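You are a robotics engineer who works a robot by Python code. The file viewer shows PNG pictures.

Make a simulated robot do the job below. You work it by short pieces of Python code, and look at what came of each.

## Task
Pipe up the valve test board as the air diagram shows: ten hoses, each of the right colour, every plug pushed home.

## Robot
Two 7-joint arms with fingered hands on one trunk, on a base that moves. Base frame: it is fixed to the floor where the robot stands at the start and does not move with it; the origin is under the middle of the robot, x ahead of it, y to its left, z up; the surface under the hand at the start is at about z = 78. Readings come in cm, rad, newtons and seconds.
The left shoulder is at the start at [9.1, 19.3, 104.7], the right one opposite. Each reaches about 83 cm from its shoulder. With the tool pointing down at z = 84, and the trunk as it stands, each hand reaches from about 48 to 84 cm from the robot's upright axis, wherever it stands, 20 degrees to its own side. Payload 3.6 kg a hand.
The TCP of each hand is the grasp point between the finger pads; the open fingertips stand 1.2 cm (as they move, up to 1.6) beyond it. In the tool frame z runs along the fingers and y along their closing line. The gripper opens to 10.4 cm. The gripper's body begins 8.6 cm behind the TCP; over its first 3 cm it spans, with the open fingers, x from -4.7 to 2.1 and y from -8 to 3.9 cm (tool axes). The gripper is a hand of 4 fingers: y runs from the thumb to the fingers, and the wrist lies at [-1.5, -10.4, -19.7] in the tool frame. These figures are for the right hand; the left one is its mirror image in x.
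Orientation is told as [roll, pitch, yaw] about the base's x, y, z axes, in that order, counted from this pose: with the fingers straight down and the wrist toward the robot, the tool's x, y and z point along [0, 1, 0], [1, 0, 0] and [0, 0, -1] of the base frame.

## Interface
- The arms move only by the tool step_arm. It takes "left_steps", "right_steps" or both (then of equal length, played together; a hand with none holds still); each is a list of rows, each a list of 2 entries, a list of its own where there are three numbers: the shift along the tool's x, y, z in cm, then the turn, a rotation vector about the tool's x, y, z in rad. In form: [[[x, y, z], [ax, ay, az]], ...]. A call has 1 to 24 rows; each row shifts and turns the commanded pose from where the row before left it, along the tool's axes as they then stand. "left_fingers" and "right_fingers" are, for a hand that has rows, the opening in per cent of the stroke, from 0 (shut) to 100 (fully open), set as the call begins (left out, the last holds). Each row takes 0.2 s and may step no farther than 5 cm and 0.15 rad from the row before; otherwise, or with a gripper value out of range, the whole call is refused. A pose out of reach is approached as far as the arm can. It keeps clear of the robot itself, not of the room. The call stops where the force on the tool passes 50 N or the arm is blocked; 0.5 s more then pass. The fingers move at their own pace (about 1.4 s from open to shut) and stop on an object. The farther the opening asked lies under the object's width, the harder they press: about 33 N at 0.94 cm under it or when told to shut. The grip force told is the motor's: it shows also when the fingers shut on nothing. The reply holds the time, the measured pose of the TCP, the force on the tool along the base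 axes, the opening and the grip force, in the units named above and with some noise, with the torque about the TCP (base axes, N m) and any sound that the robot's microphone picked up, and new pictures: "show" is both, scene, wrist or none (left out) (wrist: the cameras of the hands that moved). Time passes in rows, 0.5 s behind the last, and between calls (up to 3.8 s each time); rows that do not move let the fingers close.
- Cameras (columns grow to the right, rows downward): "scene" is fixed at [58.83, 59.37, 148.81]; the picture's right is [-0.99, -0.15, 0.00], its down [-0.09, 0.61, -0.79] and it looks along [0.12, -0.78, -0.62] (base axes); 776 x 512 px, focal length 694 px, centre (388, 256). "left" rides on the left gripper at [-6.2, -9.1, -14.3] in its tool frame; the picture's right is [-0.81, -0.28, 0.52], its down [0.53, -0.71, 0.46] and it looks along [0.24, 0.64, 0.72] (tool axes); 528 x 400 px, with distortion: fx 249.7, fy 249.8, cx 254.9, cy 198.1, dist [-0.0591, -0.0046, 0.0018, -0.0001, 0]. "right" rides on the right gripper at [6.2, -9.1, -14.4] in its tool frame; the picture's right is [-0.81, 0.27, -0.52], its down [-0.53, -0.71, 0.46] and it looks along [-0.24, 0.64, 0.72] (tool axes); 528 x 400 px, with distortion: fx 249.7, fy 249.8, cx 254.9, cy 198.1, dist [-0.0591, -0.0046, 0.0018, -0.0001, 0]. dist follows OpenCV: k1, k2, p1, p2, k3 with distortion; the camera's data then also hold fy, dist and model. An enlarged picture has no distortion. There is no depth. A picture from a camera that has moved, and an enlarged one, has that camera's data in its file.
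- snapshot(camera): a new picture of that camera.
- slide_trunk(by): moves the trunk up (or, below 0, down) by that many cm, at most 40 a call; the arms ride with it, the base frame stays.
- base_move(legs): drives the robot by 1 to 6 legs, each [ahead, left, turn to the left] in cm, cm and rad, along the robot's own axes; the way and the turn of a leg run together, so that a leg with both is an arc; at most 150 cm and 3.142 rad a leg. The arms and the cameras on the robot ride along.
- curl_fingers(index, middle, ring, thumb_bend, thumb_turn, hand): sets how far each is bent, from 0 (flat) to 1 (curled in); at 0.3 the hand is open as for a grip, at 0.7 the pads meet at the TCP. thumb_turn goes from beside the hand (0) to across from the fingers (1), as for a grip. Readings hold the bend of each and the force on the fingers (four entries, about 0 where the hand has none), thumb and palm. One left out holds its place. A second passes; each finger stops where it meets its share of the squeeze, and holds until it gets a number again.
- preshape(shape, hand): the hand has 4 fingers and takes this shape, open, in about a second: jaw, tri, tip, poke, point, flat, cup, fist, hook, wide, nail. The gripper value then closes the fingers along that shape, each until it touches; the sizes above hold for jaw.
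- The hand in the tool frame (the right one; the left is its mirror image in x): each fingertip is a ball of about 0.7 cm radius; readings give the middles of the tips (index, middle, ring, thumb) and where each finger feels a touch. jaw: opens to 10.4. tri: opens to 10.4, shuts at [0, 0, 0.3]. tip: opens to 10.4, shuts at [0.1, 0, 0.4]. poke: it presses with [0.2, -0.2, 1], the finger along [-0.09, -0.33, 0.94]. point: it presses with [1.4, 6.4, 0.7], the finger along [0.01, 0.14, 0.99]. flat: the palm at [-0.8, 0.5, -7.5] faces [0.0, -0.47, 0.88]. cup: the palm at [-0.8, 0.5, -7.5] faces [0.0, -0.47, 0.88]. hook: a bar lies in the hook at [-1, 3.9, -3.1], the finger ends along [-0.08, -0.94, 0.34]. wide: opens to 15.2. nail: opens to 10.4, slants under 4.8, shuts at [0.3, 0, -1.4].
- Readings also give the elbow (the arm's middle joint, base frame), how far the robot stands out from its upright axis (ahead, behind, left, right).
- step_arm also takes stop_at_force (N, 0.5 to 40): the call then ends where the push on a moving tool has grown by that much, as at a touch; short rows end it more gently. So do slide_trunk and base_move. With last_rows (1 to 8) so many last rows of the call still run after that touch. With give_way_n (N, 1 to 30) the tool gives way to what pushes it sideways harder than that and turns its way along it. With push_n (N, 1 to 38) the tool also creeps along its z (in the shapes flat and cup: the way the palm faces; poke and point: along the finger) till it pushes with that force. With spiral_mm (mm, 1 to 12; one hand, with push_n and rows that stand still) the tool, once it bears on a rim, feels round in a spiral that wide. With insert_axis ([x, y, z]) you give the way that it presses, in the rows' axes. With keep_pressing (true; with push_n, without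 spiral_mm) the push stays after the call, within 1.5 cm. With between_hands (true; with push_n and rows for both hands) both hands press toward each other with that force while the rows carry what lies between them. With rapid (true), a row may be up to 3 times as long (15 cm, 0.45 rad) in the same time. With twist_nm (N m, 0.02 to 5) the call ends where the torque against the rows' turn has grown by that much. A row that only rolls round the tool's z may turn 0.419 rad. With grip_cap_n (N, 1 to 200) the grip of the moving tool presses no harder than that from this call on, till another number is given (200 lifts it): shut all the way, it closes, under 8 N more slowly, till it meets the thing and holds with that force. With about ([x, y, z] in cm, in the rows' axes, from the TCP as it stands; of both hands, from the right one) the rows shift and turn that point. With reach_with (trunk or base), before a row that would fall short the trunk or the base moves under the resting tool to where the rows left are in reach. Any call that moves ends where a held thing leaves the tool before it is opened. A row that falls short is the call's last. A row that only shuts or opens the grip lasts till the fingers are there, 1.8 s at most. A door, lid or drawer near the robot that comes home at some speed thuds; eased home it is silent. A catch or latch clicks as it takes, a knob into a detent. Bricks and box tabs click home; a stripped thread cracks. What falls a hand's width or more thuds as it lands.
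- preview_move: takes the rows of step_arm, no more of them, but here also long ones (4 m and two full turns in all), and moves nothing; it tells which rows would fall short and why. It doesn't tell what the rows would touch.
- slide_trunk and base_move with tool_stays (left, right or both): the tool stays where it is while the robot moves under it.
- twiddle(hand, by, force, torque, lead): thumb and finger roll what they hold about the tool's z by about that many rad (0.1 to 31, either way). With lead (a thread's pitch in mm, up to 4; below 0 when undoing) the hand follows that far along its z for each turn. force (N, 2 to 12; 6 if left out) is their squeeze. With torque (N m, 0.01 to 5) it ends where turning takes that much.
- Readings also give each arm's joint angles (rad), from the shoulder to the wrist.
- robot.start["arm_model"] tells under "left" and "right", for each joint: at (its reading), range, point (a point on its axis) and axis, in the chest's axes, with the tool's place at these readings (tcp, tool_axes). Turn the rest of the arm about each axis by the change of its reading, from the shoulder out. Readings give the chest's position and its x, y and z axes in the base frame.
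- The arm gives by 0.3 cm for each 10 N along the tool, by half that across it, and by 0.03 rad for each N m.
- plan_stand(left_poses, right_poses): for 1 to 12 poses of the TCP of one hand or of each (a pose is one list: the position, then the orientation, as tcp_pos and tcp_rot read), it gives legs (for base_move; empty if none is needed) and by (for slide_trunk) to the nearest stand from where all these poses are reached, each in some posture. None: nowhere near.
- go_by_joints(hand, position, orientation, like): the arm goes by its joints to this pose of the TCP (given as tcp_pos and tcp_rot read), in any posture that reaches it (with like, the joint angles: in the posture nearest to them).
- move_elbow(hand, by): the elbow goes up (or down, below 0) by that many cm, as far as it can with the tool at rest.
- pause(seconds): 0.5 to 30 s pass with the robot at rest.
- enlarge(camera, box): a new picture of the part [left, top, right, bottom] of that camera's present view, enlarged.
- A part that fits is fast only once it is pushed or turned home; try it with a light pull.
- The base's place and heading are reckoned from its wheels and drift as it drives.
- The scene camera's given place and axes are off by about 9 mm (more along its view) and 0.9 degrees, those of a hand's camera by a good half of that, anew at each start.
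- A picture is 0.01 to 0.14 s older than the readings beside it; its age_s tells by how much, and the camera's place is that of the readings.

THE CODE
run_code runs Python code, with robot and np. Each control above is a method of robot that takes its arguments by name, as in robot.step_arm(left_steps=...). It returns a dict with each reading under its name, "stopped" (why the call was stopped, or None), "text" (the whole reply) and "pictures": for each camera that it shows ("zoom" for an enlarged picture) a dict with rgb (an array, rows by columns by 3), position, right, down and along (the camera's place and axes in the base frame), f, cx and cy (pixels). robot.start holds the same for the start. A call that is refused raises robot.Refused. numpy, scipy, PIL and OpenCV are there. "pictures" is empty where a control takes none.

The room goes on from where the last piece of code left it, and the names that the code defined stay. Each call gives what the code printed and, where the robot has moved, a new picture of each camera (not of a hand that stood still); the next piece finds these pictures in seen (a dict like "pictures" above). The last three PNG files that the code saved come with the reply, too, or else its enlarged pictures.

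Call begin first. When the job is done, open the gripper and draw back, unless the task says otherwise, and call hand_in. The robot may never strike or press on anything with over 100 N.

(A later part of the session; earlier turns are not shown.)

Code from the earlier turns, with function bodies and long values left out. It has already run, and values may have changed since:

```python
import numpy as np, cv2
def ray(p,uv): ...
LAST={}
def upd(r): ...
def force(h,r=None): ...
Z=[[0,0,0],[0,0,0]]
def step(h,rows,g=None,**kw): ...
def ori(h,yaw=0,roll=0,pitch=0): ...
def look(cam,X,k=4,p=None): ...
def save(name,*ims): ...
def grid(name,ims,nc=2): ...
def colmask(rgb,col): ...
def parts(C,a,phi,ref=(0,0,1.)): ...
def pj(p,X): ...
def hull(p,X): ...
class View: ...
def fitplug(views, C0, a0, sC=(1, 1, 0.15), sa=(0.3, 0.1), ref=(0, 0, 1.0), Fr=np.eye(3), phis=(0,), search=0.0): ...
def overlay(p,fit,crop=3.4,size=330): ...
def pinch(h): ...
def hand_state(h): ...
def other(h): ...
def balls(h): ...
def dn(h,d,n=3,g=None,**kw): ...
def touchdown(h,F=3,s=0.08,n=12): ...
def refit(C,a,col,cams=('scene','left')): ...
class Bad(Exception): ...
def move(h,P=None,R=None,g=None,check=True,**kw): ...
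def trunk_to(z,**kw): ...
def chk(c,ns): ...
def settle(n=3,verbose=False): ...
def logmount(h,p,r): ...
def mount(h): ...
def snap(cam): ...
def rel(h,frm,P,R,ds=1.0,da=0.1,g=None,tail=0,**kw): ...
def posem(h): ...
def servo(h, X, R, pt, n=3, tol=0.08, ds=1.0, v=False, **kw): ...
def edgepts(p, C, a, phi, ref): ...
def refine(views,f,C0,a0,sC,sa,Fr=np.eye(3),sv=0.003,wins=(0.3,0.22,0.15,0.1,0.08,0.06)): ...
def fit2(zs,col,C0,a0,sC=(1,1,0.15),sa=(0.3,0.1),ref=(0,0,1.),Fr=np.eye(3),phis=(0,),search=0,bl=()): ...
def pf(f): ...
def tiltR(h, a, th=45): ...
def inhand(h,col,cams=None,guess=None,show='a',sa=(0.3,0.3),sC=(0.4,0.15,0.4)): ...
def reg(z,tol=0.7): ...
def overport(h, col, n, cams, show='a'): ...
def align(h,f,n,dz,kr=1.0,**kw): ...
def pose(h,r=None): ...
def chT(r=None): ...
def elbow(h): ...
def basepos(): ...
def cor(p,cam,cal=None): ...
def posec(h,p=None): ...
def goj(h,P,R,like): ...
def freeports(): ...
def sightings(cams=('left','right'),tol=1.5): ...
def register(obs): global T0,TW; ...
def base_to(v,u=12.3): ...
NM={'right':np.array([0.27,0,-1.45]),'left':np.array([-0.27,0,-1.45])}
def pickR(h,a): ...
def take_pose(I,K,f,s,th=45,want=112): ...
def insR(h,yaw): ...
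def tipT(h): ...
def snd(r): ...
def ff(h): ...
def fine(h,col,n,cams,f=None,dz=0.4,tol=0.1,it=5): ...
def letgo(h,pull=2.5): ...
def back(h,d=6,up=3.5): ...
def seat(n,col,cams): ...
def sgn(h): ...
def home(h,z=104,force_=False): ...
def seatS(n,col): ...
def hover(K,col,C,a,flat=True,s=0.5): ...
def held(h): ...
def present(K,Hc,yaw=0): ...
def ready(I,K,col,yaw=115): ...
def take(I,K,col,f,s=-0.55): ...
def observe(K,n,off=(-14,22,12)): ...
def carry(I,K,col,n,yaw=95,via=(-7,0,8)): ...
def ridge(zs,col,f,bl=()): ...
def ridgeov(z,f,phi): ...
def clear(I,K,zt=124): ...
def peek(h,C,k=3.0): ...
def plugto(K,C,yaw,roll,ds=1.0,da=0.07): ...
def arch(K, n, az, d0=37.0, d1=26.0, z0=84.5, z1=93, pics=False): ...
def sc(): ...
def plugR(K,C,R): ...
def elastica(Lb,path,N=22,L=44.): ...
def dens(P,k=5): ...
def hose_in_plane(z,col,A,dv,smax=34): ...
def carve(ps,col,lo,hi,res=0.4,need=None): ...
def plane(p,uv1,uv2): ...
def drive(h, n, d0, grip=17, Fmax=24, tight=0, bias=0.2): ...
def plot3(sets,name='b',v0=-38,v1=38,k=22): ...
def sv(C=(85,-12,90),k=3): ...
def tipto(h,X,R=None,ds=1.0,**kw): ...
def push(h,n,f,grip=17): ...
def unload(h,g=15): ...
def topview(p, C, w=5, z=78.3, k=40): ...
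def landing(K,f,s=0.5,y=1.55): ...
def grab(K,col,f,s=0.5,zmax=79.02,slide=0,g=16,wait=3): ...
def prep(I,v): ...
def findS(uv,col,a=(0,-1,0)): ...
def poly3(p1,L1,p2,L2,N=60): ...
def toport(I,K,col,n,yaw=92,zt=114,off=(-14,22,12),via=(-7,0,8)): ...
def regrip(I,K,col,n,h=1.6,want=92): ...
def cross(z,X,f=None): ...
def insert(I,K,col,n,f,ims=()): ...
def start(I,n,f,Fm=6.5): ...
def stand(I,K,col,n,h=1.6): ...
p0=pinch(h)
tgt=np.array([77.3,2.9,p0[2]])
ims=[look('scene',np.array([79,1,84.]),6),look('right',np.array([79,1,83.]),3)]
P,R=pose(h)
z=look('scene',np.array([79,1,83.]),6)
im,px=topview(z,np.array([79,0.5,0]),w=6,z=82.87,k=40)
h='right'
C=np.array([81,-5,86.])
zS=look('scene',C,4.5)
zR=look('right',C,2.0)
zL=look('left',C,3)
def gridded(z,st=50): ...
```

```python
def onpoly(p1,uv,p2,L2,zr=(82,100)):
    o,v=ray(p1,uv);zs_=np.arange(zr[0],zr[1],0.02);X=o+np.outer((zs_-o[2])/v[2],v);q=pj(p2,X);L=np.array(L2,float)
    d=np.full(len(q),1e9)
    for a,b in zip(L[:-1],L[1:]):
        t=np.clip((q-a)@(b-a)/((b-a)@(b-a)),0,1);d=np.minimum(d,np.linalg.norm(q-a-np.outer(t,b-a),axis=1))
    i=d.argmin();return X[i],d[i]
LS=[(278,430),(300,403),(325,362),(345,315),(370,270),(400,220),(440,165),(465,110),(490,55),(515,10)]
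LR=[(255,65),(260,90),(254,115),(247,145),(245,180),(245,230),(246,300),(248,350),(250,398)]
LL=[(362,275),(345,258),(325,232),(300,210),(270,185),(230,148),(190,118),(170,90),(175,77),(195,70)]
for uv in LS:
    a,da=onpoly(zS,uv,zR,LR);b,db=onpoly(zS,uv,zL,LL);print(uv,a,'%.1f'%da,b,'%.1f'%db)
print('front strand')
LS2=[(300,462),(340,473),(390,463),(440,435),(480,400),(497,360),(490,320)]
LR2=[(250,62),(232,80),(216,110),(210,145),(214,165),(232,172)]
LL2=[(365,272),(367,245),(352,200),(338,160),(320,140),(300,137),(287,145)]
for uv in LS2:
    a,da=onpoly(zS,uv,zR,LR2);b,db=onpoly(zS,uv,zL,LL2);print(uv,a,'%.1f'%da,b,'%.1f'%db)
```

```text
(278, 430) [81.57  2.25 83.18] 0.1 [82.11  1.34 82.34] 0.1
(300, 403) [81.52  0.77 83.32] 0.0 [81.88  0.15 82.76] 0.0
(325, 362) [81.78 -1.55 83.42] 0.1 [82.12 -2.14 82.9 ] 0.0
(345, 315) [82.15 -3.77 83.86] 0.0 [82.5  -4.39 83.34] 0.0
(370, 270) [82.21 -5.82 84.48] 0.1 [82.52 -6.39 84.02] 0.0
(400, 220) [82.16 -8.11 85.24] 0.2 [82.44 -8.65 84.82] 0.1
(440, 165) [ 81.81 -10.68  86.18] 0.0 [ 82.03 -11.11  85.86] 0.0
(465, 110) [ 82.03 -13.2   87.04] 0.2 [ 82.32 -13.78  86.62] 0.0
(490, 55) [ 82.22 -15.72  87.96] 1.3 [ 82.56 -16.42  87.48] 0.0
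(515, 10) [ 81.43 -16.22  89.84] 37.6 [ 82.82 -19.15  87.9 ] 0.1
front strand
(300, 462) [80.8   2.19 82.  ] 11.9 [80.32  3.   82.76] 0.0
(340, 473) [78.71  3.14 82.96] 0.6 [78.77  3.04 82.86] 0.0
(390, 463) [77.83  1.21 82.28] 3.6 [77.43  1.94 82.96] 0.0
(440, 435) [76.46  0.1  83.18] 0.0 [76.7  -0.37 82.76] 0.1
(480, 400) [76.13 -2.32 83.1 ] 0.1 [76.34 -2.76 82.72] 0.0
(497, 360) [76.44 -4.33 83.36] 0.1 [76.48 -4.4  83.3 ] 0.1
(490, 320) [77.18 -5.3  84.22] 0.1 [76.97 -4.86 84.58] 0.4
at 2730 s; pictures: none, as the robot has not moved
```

```python
move('right',[63,-21,94.6],ori('right',100,-55,0),ds=2)
K='left'
move(K,[62,15,101],ori(K,65,-15,0),quiet=True)
trunk_to(121,tool_stays='both')
print(LAST['left_shape']);step(K,[Z],g=17)
R=ori(K,20,0,0);H=np.array([76.9,0.7,82.9])
print(R)
move(K,H+[-7,2,12]-R@NM[K],R,ds=2)
move(K,H+[0,0,4]-R@NM[K],R,ds=1.5,stop_at_force=3)
z=look(K,H,3.0);im,px=topview(z,H,w=5,z=82.85)
for sg in (1,-1): cv2.circle(im,px(H+sg*1.4*R[:,1]),int(.5*40),(0,255,0),1)
save('a',im,z,look('right',H,4));hand_state(K)
```

```text
right at [ 62.88 -21.02  94.55] err 0.14 0.008 F [ 0.44 -0.07 -0.2 ] elb [ 30.56 -56.14 108.63] q [ 1.45  1.26 -1.13  2.24  1.24 -0.45 -1.09]
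trunk [13.72, -12.46, 120.84] None
nail
[[ 0.34  0.94  0.  ]
 [ 0.94 -0.34  0.  ]
 [ 0.    0.   -1.  ]]
left at [69.74  2.99 93.46] err 0.25 0.007 F [ 0.65 -0.43 -0.6 ] elb [ 40.4   24.87 102.16] q [ 1.26  0.51 -0.73  1.75  0.68 -1.43  0.41]
left at [77.26  1.04 85.29] err 0.32 0.008 F [ 0.25 -0.13  0.5 ] elb [ 42.46  19.43 101.71] q [ 1.3   0.32 -0.78  1.25  0.61 -1.11  0.24]
left pinch [77.17  0.83 86.73] w 1.75 gf 0.0 ff [0.0, 0.0, 0.1, 0.1, 0.0, 0.0] F [ 0.25 -0.13  0.5 ] tips [-0.28, 1.57, -1.4] [-0.16, -1.56, -1.49]
at 2744 s; pictures: scene, right, left, a.png
```

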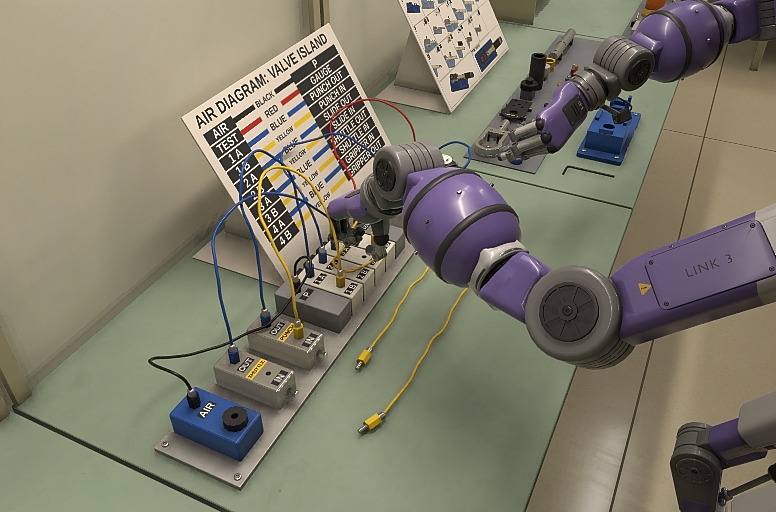

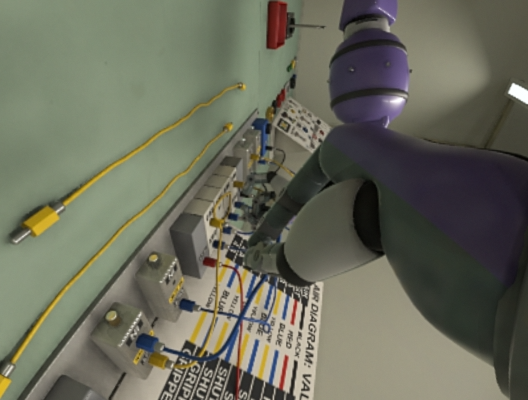

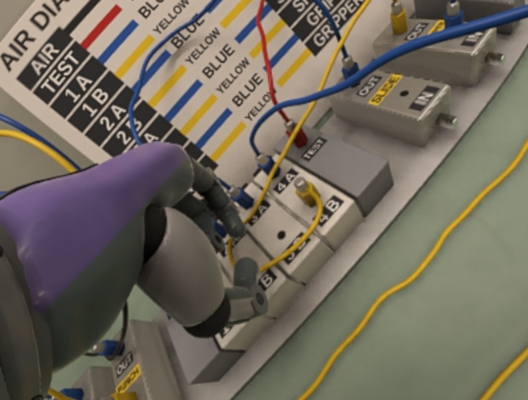

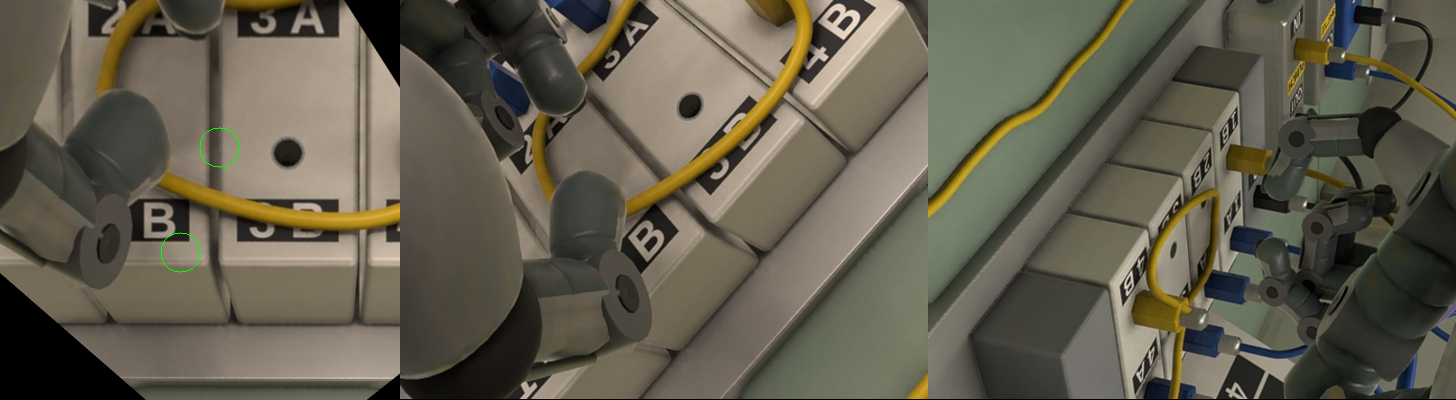

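```python
K='left';R=ori(K,22,0,0);H=np.array([77.25,1.4,82.9])
servo(K,H+[0,0,1.0],R,NM[K],n=2,tol=0.12,stop_at_force=3)
touchdown(K,2.5);hand_state(K);z1=look(K,H,3.5)
r=step(K,[Z]*8,g=0,grip_cap_n=4,push_n=2.5);hand_state(K);z2=look(K,H,3.5)
dn(K,(0,0,0.5),0);dn(K,(0,0,0.7),2);hand_state(K)
save('a',z1,z2,look(K,H,3.5));save('b',look('right',H,5))
```

```text
left pinch [77.02  1.4  83.5 ] w 1.82 gf 0.1 ff [2.9, 0.1, 0.0, 0.1, 0.9, 0.1] F [0.87 0.11 3.63] tips [-0.3, 1.6, -1.46] [-0.21, -1.75, -1.53]
left pinch [76.84  1.32 83.46] w 0.0 gf 4.3 ff [0.8, 0.1, 0.1, 0.1, 0.0, 0.0] F [ 0.46 -0.07  2.82] tips [-0.5, 0.49, -1.38] [-0.28, -0.92, -1.45]
left pinch [76.85  1.43 84.5 ] w 0.0 gf 4.0 ff [0.0, 0.0, 0.1, 0.0, 0.1, 0.0] F [-0.27 -0.27  0.31] tips [-0.44, 0.54, -1.36] [-0.2, -0.96, -1.48]
at 2758 s; pictures: scene, left, a.png, b.png
```

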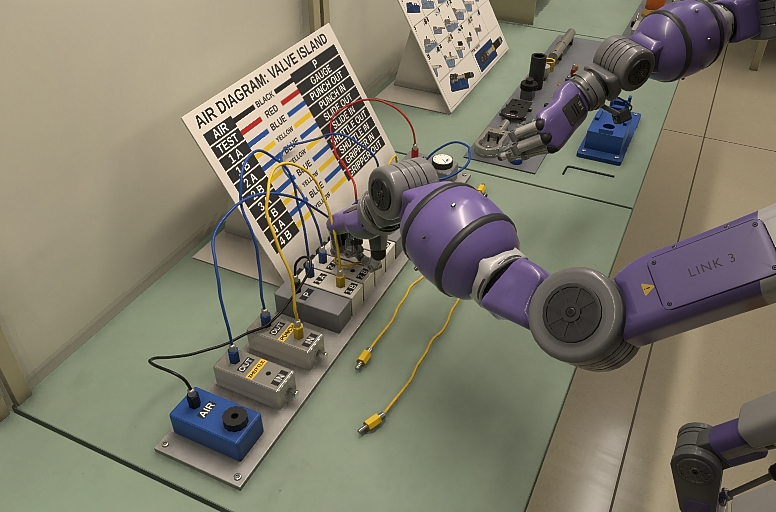

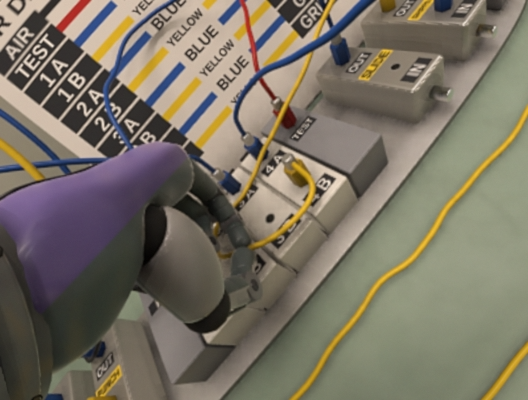

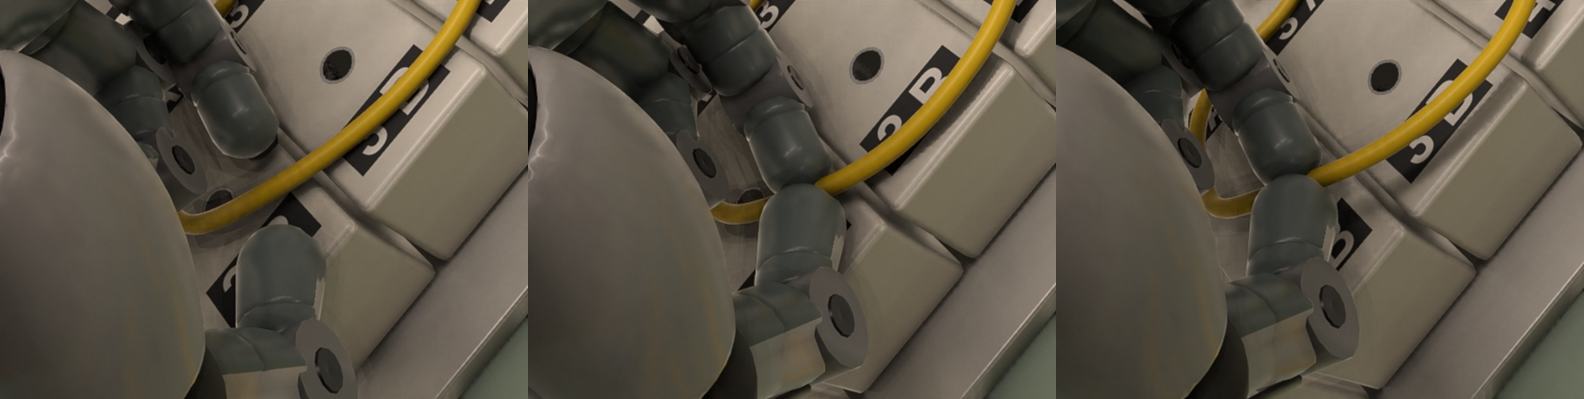

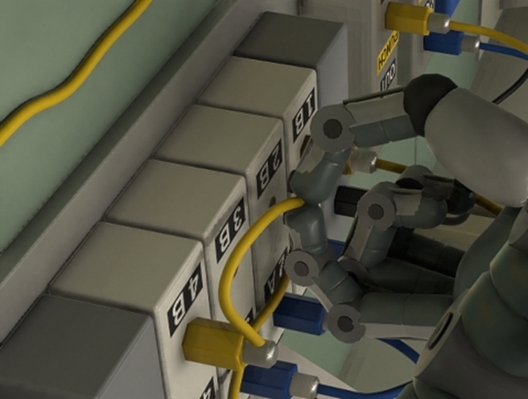

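```python
K='left'
r=dn(K,(0,-0.3,1.0),0,stop_at_force=2.5);r=dn(K,(0,-0.5,1.0),0,stop_at_force=2.5);r=dn(K,(0,-0.7,1.0),2,stop_at_force=2.5);hand_state(K)
H=pinch(K)
save('a',look(K,H,2.5),look('right',H,4))
```

```text
left pinch [76.83  0.05 87.58] w 0.0 gf 4.1 ff [0.1, 0.0, 0.0, 0.1, 0.0, 0.1] F [ 0.    0.   -0.07] tips [-0.44, 0.54, -1.36] [-0.2, -0.96, -1.48]
at 2761 s; pictures: scene, left, a.png
```

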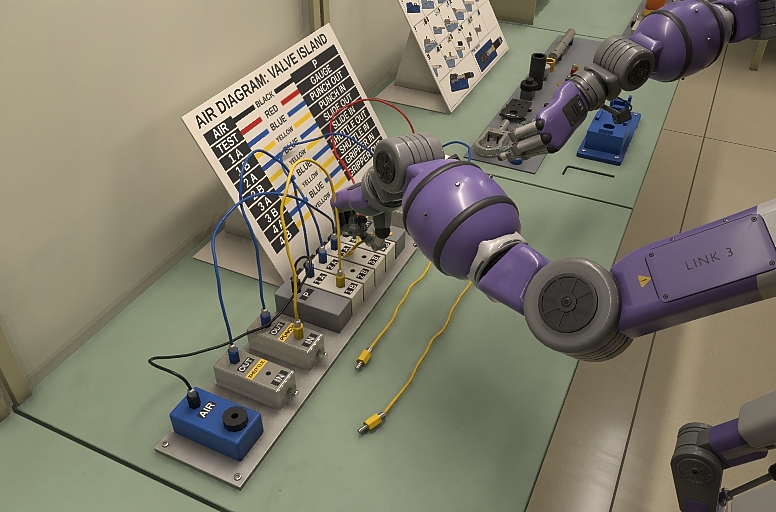

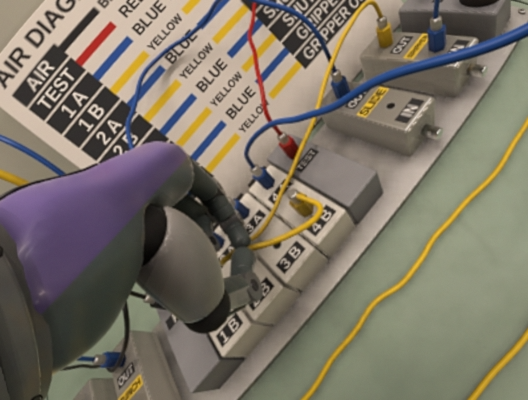

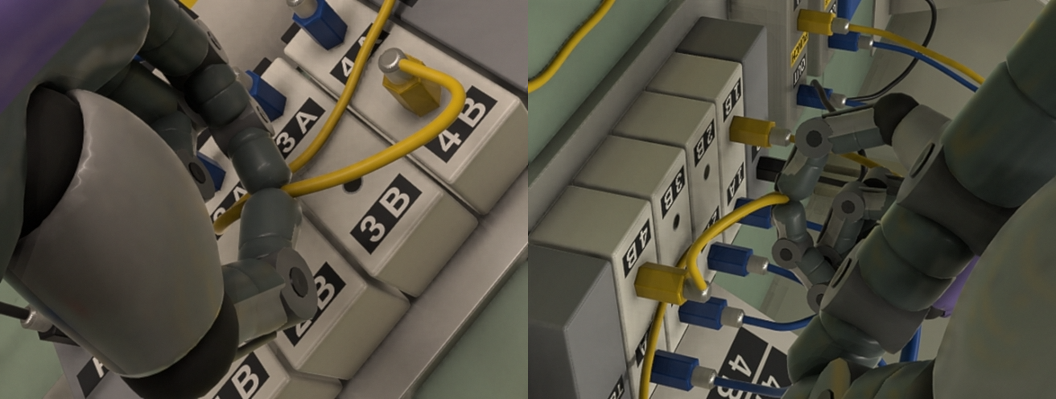

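```python
K='left';R=pose(K)[1]
ims=[]
for H in ([77.2,-2,91],[77.5,-4.5,93.3]):
    r=move(K,np.array(H)-R@NM[K],R,ds=0.6,stop_at_force=2.0)
    ims+= [snap(K),look('right',np.array([80,-4,89.]),2.5)]
    if r['stopped']: break
grid('a',ims,2)
```

```text
left at [77.12 -1.84 89.54] err 0.21 0.000 F [-0.11  0.7   0.4 ] elb [ 44.04  18.25 103.82] q [ 1.37  0.28 -0.79  1.27  0.64 -1.2   0.25]
left at [77.85 -4.31 91.76] err 0.27 0.000 F [ 0.81 -0.59 -0.1 ] elb [ 45.28  16.12 105.39] q [ 1.42  0.21 -0.8   1.23  0.62 -1.24  0.27]
at 2765 s; pictures: scene, left, a.png
```

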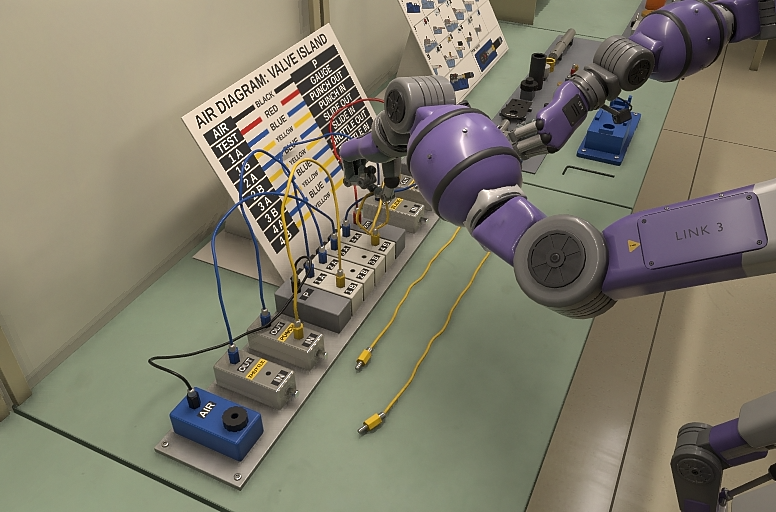

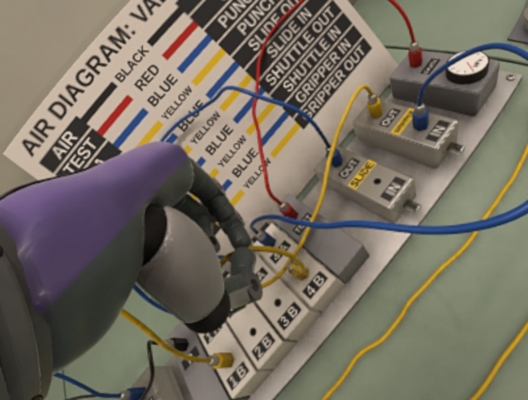

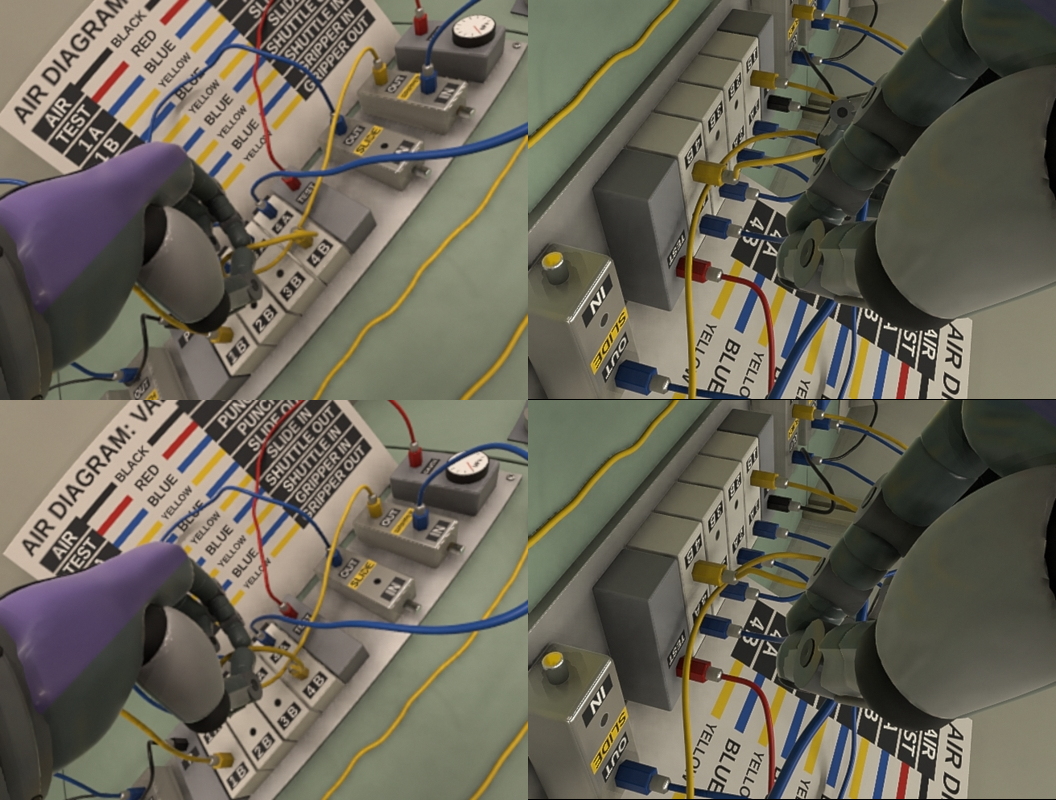

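```python
K='left';R=pose(K)[1]
ims=[]
for H in ([76.5,-8,92.5],[75.5,-10.5,90.5]):
    r=move(K,np.array(H)-R@NM[K],R,ds=0.6,stop_at_force=2.0)
    ims+= [snap(K),look('right',np.array([80,-4,87.]),2.5)]
    if r['stopped']: break
grid('a',ims,2)
save('b',look('scene',np.array([80,-4,87.]),4))
```

```text
left at [76.64 -7.88 91.14] err 0.16 0.000 F [ 1.24  0.38 -0.1 ] elb [ 45.17  14.18 104.44] q [ 1.41  0.16 -0.83  1.25  0.56 -1.25  0.34]
left at [ 75.53 -10.15  88.88] err 0.21 0.000 F [-0.18  0.26 -0.4 ] elb [ 44.48  13.16 103.69] q [ 1.37  0.12 -0.86  1.24  0.5  -1.23  0.38]
at 2768 s; pictures: scene, left, a.png, b.png
```

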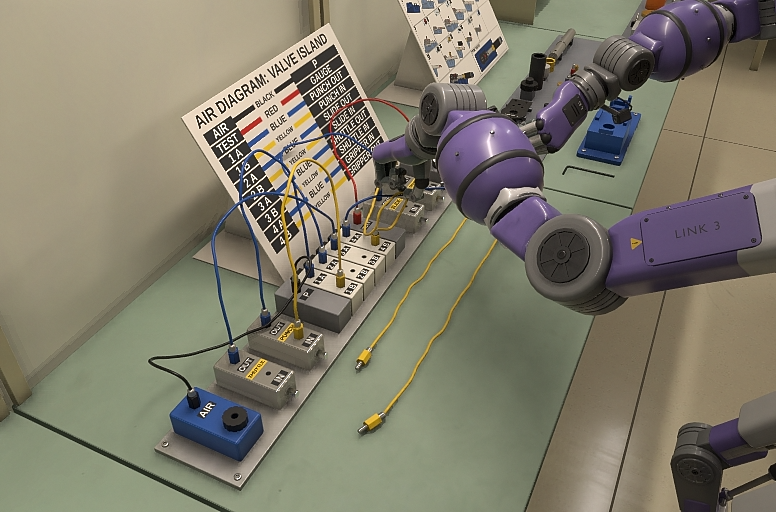

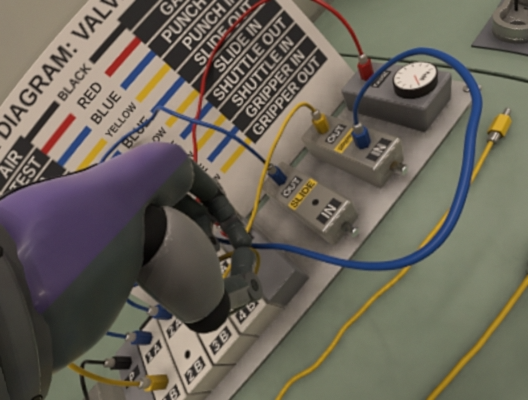

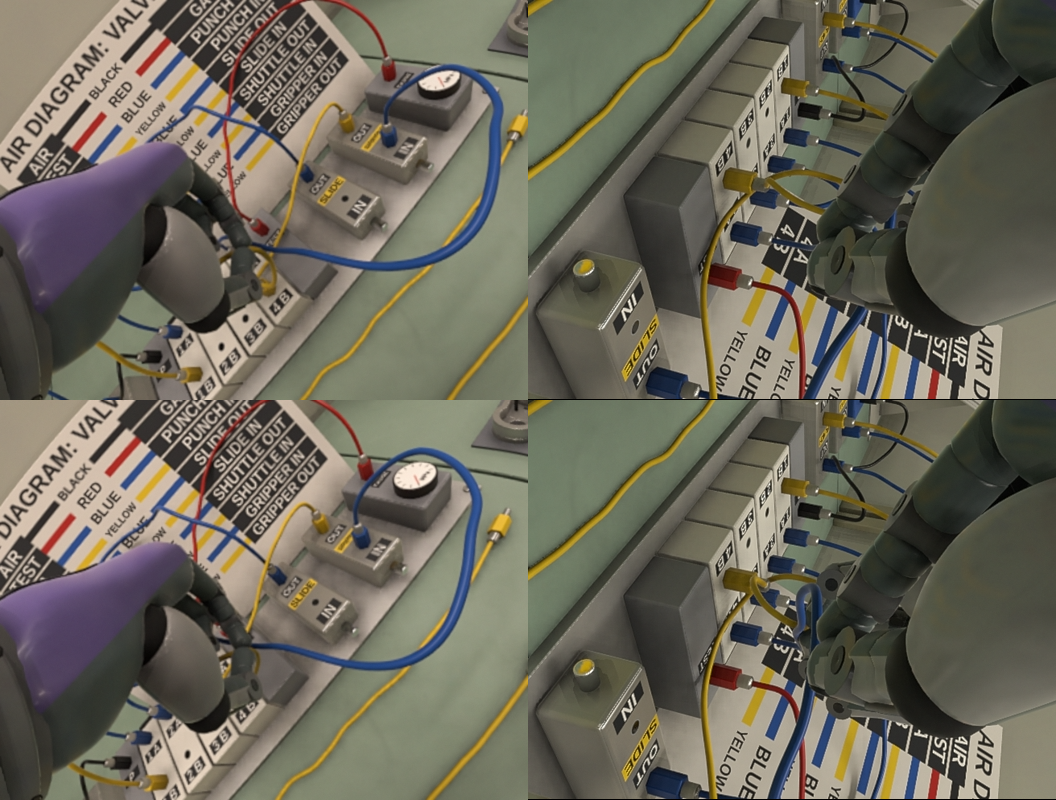

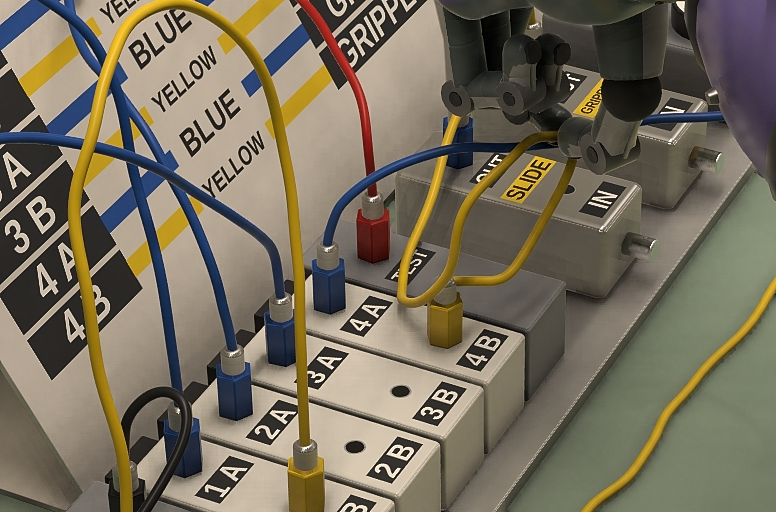

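```python
K='left';R=pose(K)[1]
upd(robot.pause(seconds=3))
step(K,[Z]*3,g=22)
P,R=pose(K);move(K,P+[-1.5,1,3],R,ds=1.0,stop_at_force=2.5);move(K,P+[-9,6,8],R,ds=1.5,stop_at_force=3)
upd(robot.pause(seconds=2))
save('a',look('scene',np.array([80,-8,87.]),4))
save('b',snap('left'),look('right',np.array([80,-6,86.]),2.5))
```

```text
left at [74.17 -9.07 92.12] err 0.27 0.000 F [-0.03  0.1   0.  ] elb [ 44.94  15.11 104.09] q [ 1.39  0.18 -0.86  1.38  0.55 -1.32  0.42]
left at [66.57 -4.2  96.69] err 0.21 0.000 F [0.09 1.07 0.  ] elb [ 42.07  21.32 102.65] q [ 1.3   0.38 -0.78  1.85  0.61 -1.58  0.53]
at 2781 s; pictures: scene, left, a.png, b.png
```

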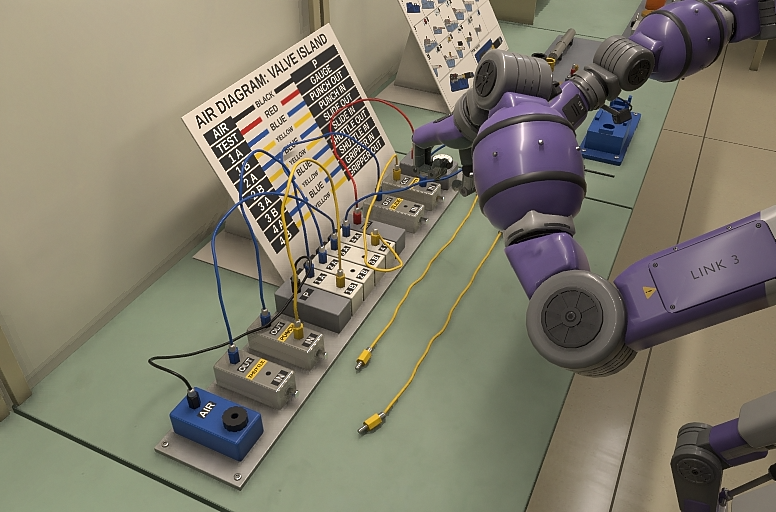

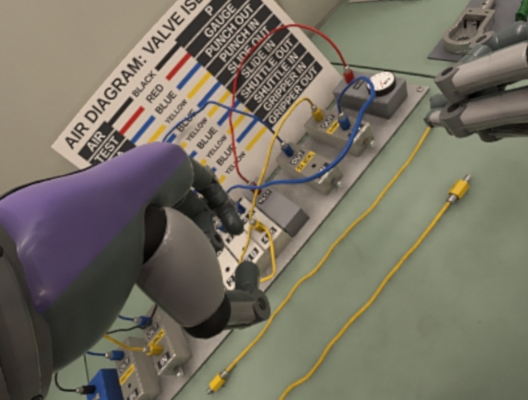

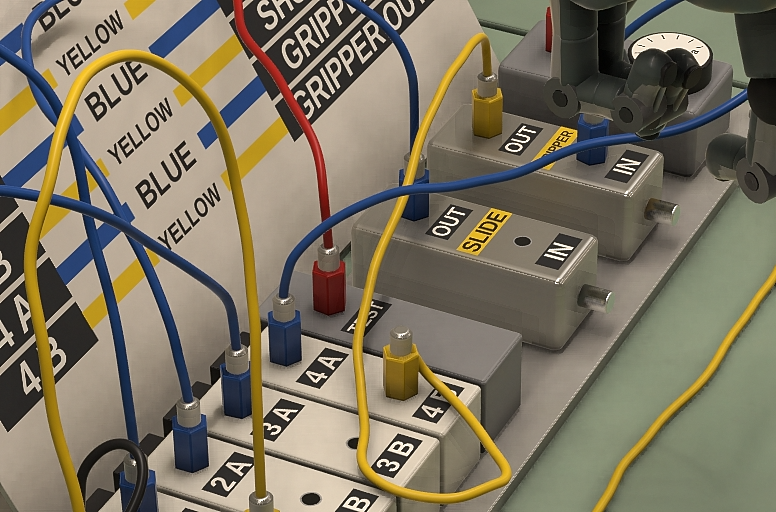

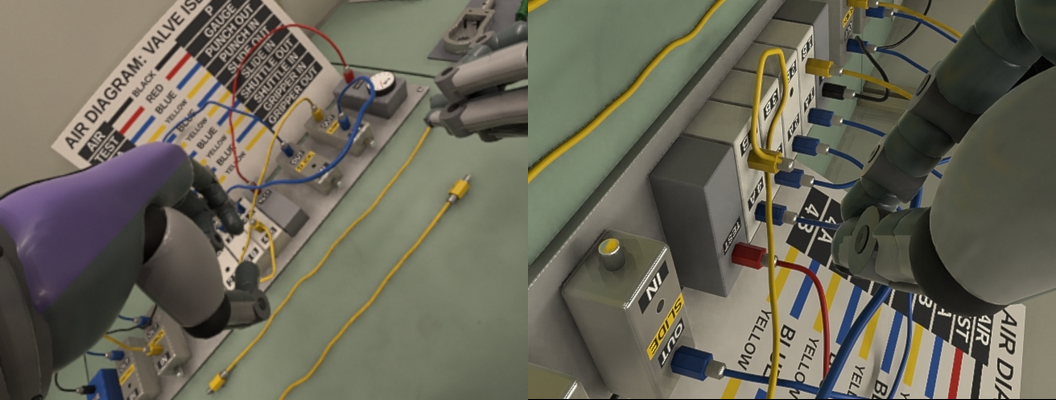

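```python
K='left';P,R=pose(K)
move(K,[64,6,97],ori(K,30,-10,0),ds=2,quiet=True)
C=np.array([77,-3,85.])
zS=look('scene',C,5);zR=look('right',C,3.2);zL=look('left',C,2.5)
save('a',gridded(zS));save('b',gridded(zR),gridded(zL))
```

```text
at 2783 s; pictures: scene, left, a.png, b.png
```

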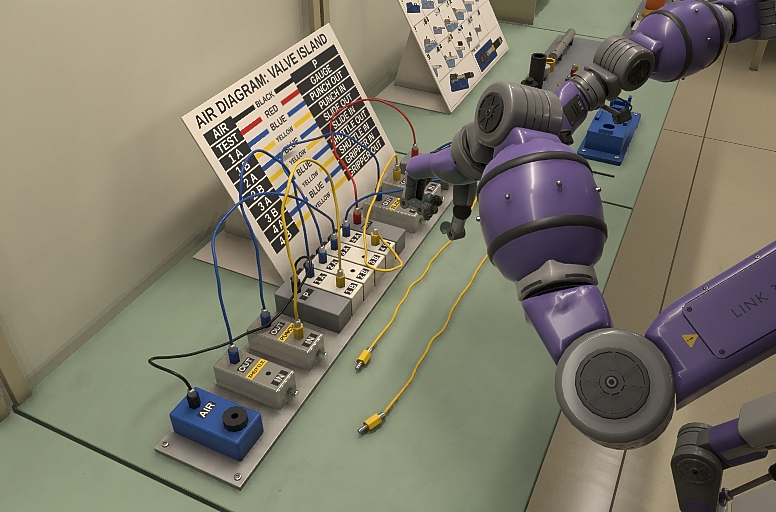

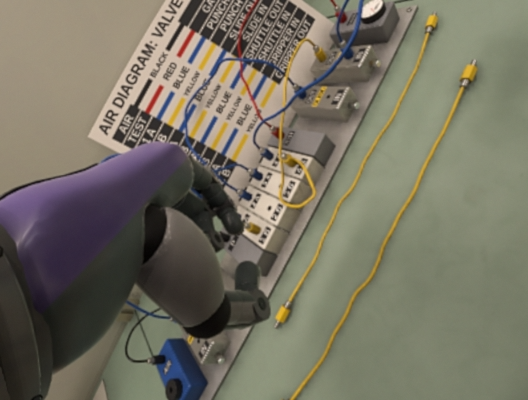

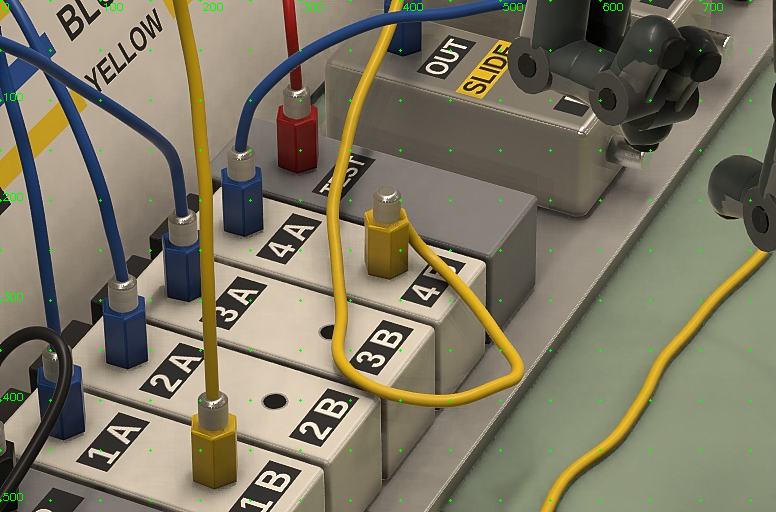

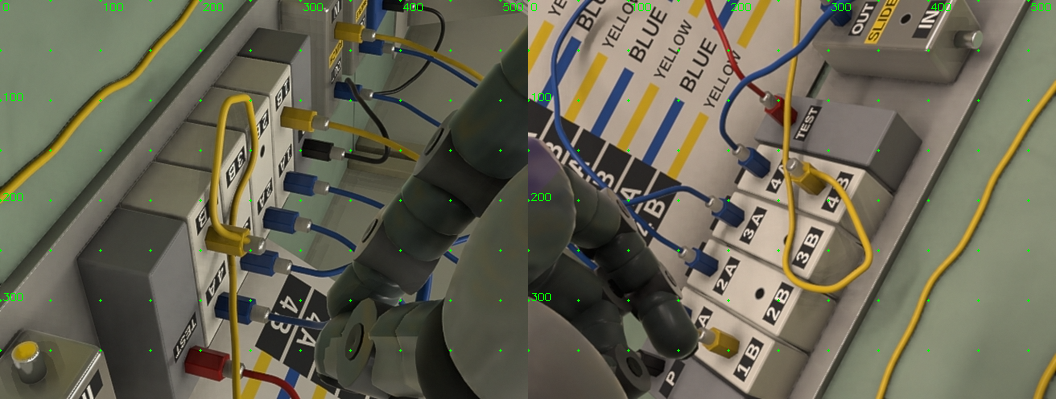

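```python
LS=[(392,10),(365,75),(345,145),(334,215),(338,280),(340,345),(362,383),(410,400),(460,398),(500,385),(519,370),(495,330),(460,282),(420,238)]
LR=[(238,398),(234,330),(233,270),(235,210),(248,180),(253,150),(250,105),(238,96),(226,103),(219,140),(213,185),(217,222),(228,236)]
LL=[(270,0),(262,70),(259,130),(262,180),(265,215),(258,255),(266,278),(290,289),(315,285),(335,270),(340,255),(330,225),(314,190),(296,172)]
X=poly3(zS,LS,zR,LR[1:],40);print(np.round(X[::3],1))
X=poly3(zL,LL[1:],zR,LR[1:],40);print(np.round(X[::3],1))
```

```text
[[ 79.9 -10.5  87.1]
 [ 80.5  -9.6  86.3]
 [ 80.9  -8.7  85.4]
 [ 80.8  -7.3  84.6]
 [ 80.3  -5.9  84.1]
 [ 79.6  -4.5  83.6]
 [ 78.8  -2.9  83. ]
 [ 78.   -1.6  83.2]
 [ 77.1  -0.1  83.1]
 [ 75.5   0.7  82.9]
 [ 73.8   0.4  83. ]
 [ 72.4  -0.7  82.9]
 [ 72.6  -2.6  82.8]
 [ 73.7  -3.7  82.9]
 [ 74.9  -4.6  83. ]
 [ 76.1  -5.4  83.3]
 [ 77.2  -5.8  83.9]]
[[ 79.7 -10.   86.4]
 [ 80.5  -9.   85.5]
 [ 80.2  -7.3  84.8]
 [ 79.7  -5.8  84. ]
 [ 78.8  -4.6  83.8]
 [ 78.1  -3.   83.2]
 [ 77.2  -1.7  83.5]
 [ 76.4  -0.   83.2]
 [ 74.7   0.6  82.9]
 [ 72.9   0.   82.6]
 [ 71.8  -1.3  83.1]
 [ 72.5  -2.8  82.9]
 [ 73.6  -3.7  82.9]
 [ 74.8  -4.6  82.9]
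 [ 75.9  -5.4  83.2]
 [ 77.   -5.9  83.9]]
at 2783 s; pictures: none, as the robot has not moved
```

```python
K='left';R=ori(K,62,0,0);H=np.array([73.2,0.2,82.6])
step(K,[Z],g=17)
move(K,H+[-3,1,9]-R@NM[K],R,ds=2,quiet=True)
servo(K,H+[0,0,3],R,NM[K],n=1,stop_at_force=3)
z0=look(K,H,3)
im,px=topview(z0,H,w=5,z=82.9)
for sg in (1,-1): cv2.circle(im,px(H+sg*1.5*R[:,1]),int(.6*40),(0,255,0),1)
save('a',im,z0,look('right',H,5));hand_state(K)
```

```text
left pinch [73.2   0.49 85.68] w 1.8 gf 0.2 ff [0.0, 0.0, 0.0, 0.0, 0.0, 0.0] F [ 0.83  0.36 -1.6 ] tips [-0.34, 1.75, -1.24] [-0.19, -1.65, -1.45]
at 2789 s; pictures: scene, left, a.png
```

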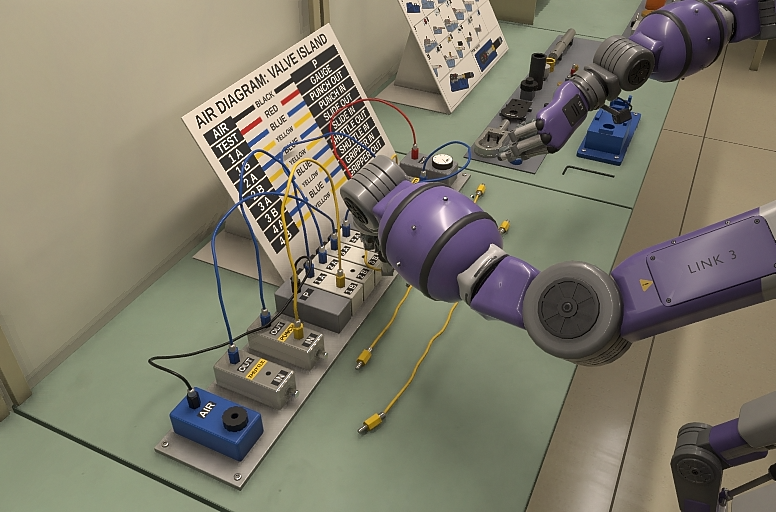

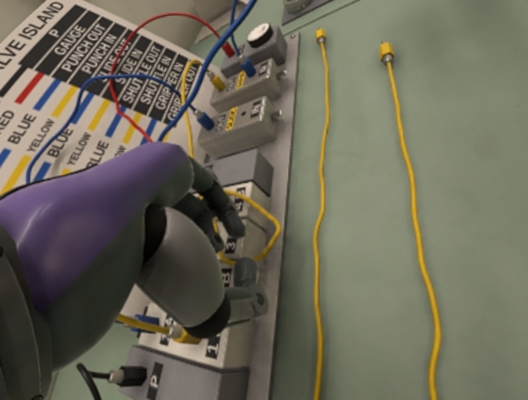

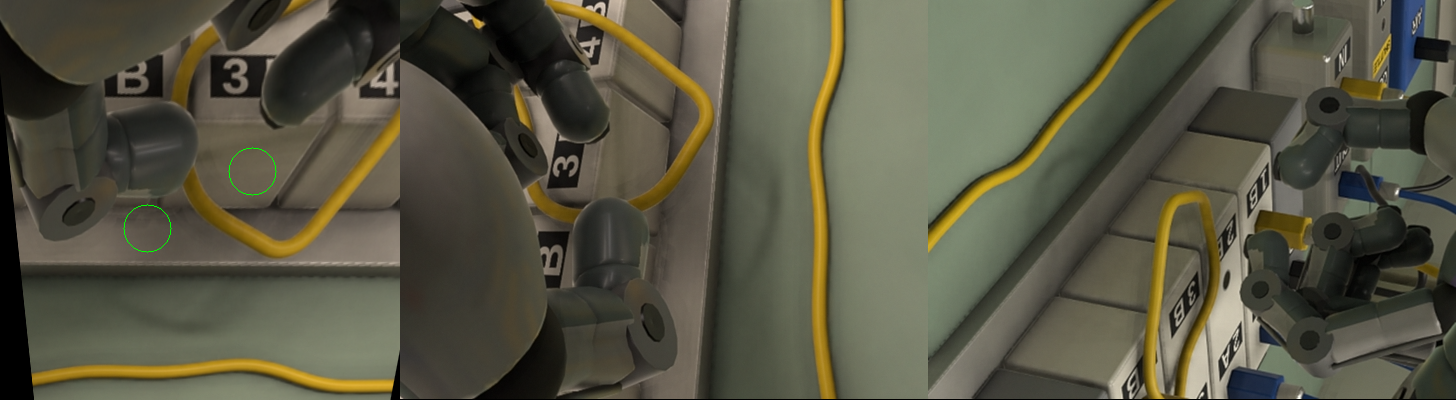

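```python
K='left';R=ori(K,62,0,0);H=np.array([73.0,0.1,83.05])
servo(K,H,R,NM[K],n=1,stop_at_force=3)
step(K,[Z]*7,g=0,grip_cap_n=4);hand_state(K)
ims=[]
for H,yw in (([71,-2,83.2],45),([69.8,-5.5,82.6],25)):
    R=ori(K,yw,0,0);r=move(K,np.array(H)-R@NM[K],R,ds=0.6,da=0.06,stop_at_force=2.0)
    ims+= [snap(K),look('right',np.array([76,-4,84.]),3.5)]
    if r['stopped']: break
grid('a',ims,2)
```

```text
left pinch [72.83  0.16 82.96] w 0.0 gf 3.8 ff [0.0, 0.0, 0.1, 0.0, 0.0, 0.1] F [-0.04 -0.25  0.12] tips [-0.43, 0.43, -1.3] [-0.34, -1.0, -1.35]
left at [71.12 -1.74 81.62] err 0.16 0.003 F [ 0.12 -0.07  1.1 ] elb [ 40.03  21.12 100.2 ] q [ 1.19  0.38 -0.81  1.35  0.88 -1.05 -0.2 ]
left at [69.91 -5.13 81.08] err 0.14 0.006 F [0.82 0.04 0.6 ] elb [38.77 18.4  97.65] q [ 1.1   0.29 -0.81  1.47  0.47 -1.14  0.33]
at 2796 s; pictures: scene, left, a.png
```

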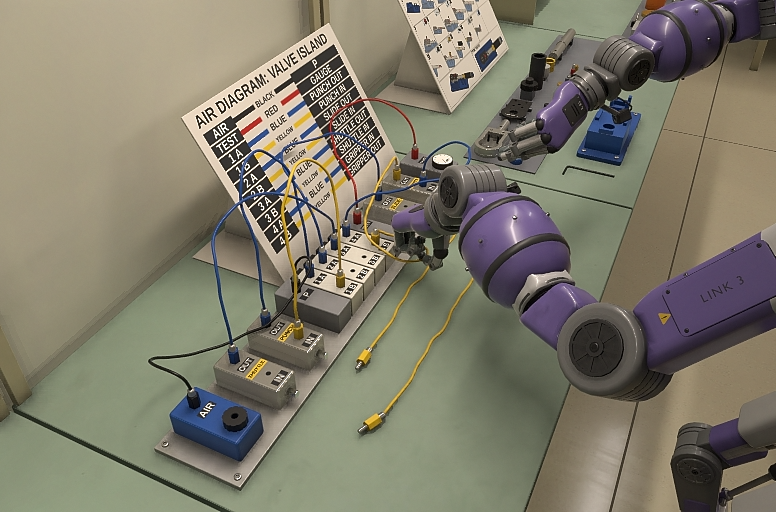

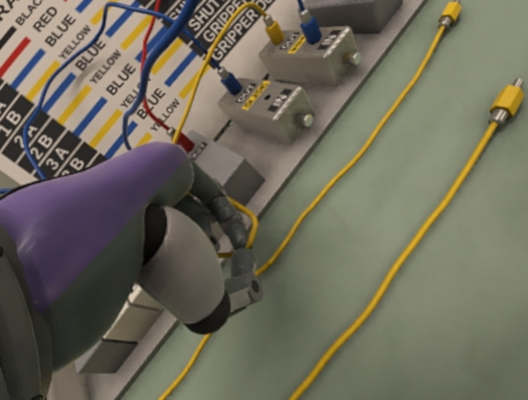

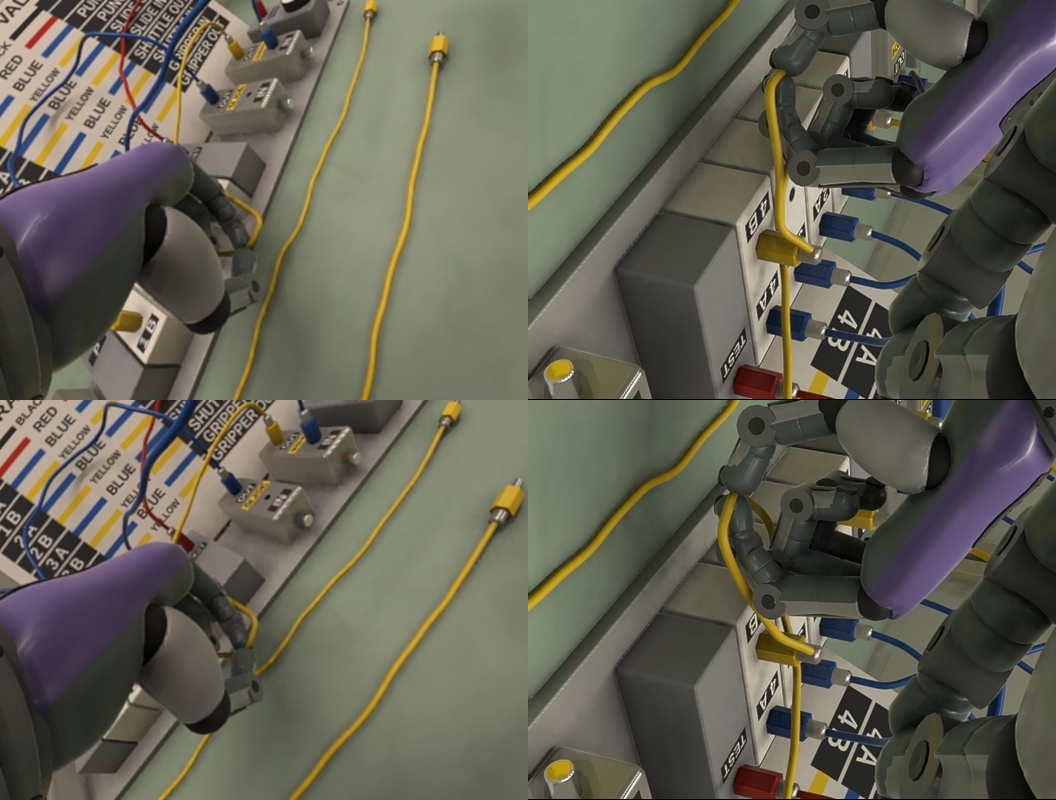

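```python
ims=[]
for H,yw in (([69.8,-9,82.2],10),([70.3,-11.5,81.8],0)):
    R=ori(K,yw,0,0);r=move(K,np.array(H)-R@NM[K],R,ds=0.5,da=0.06,stop_at_force=1.8)
    dn(K,(0,0,0),3);print(force(K))
    ims+= [cv2.resize(look('scene',np.array([77,-7,84.]),4.5)['rgb'],(606,400)),look('right',np.array([76,-7,84.]),3.0)]
    if r['stopped']: break
grid('a',ims,2)
```

```text
STOP left stopped in row 6 (left hand): the force on the tool changed by as much as was asked; the commanded pose now lies on the row's line, as far along as the tool got
left at [70.01 -7.08 81.02] err 1.68 0.111 F [0.99 0.51 0.8 ] elb [38.64 15.76 96.96] q [ 1.09  0.2  -0.82  1.46  0.3  -1.21  0.51]
[1.26 1.07 0.67]
at 2799 s; pictures: scene, left, a.png
```

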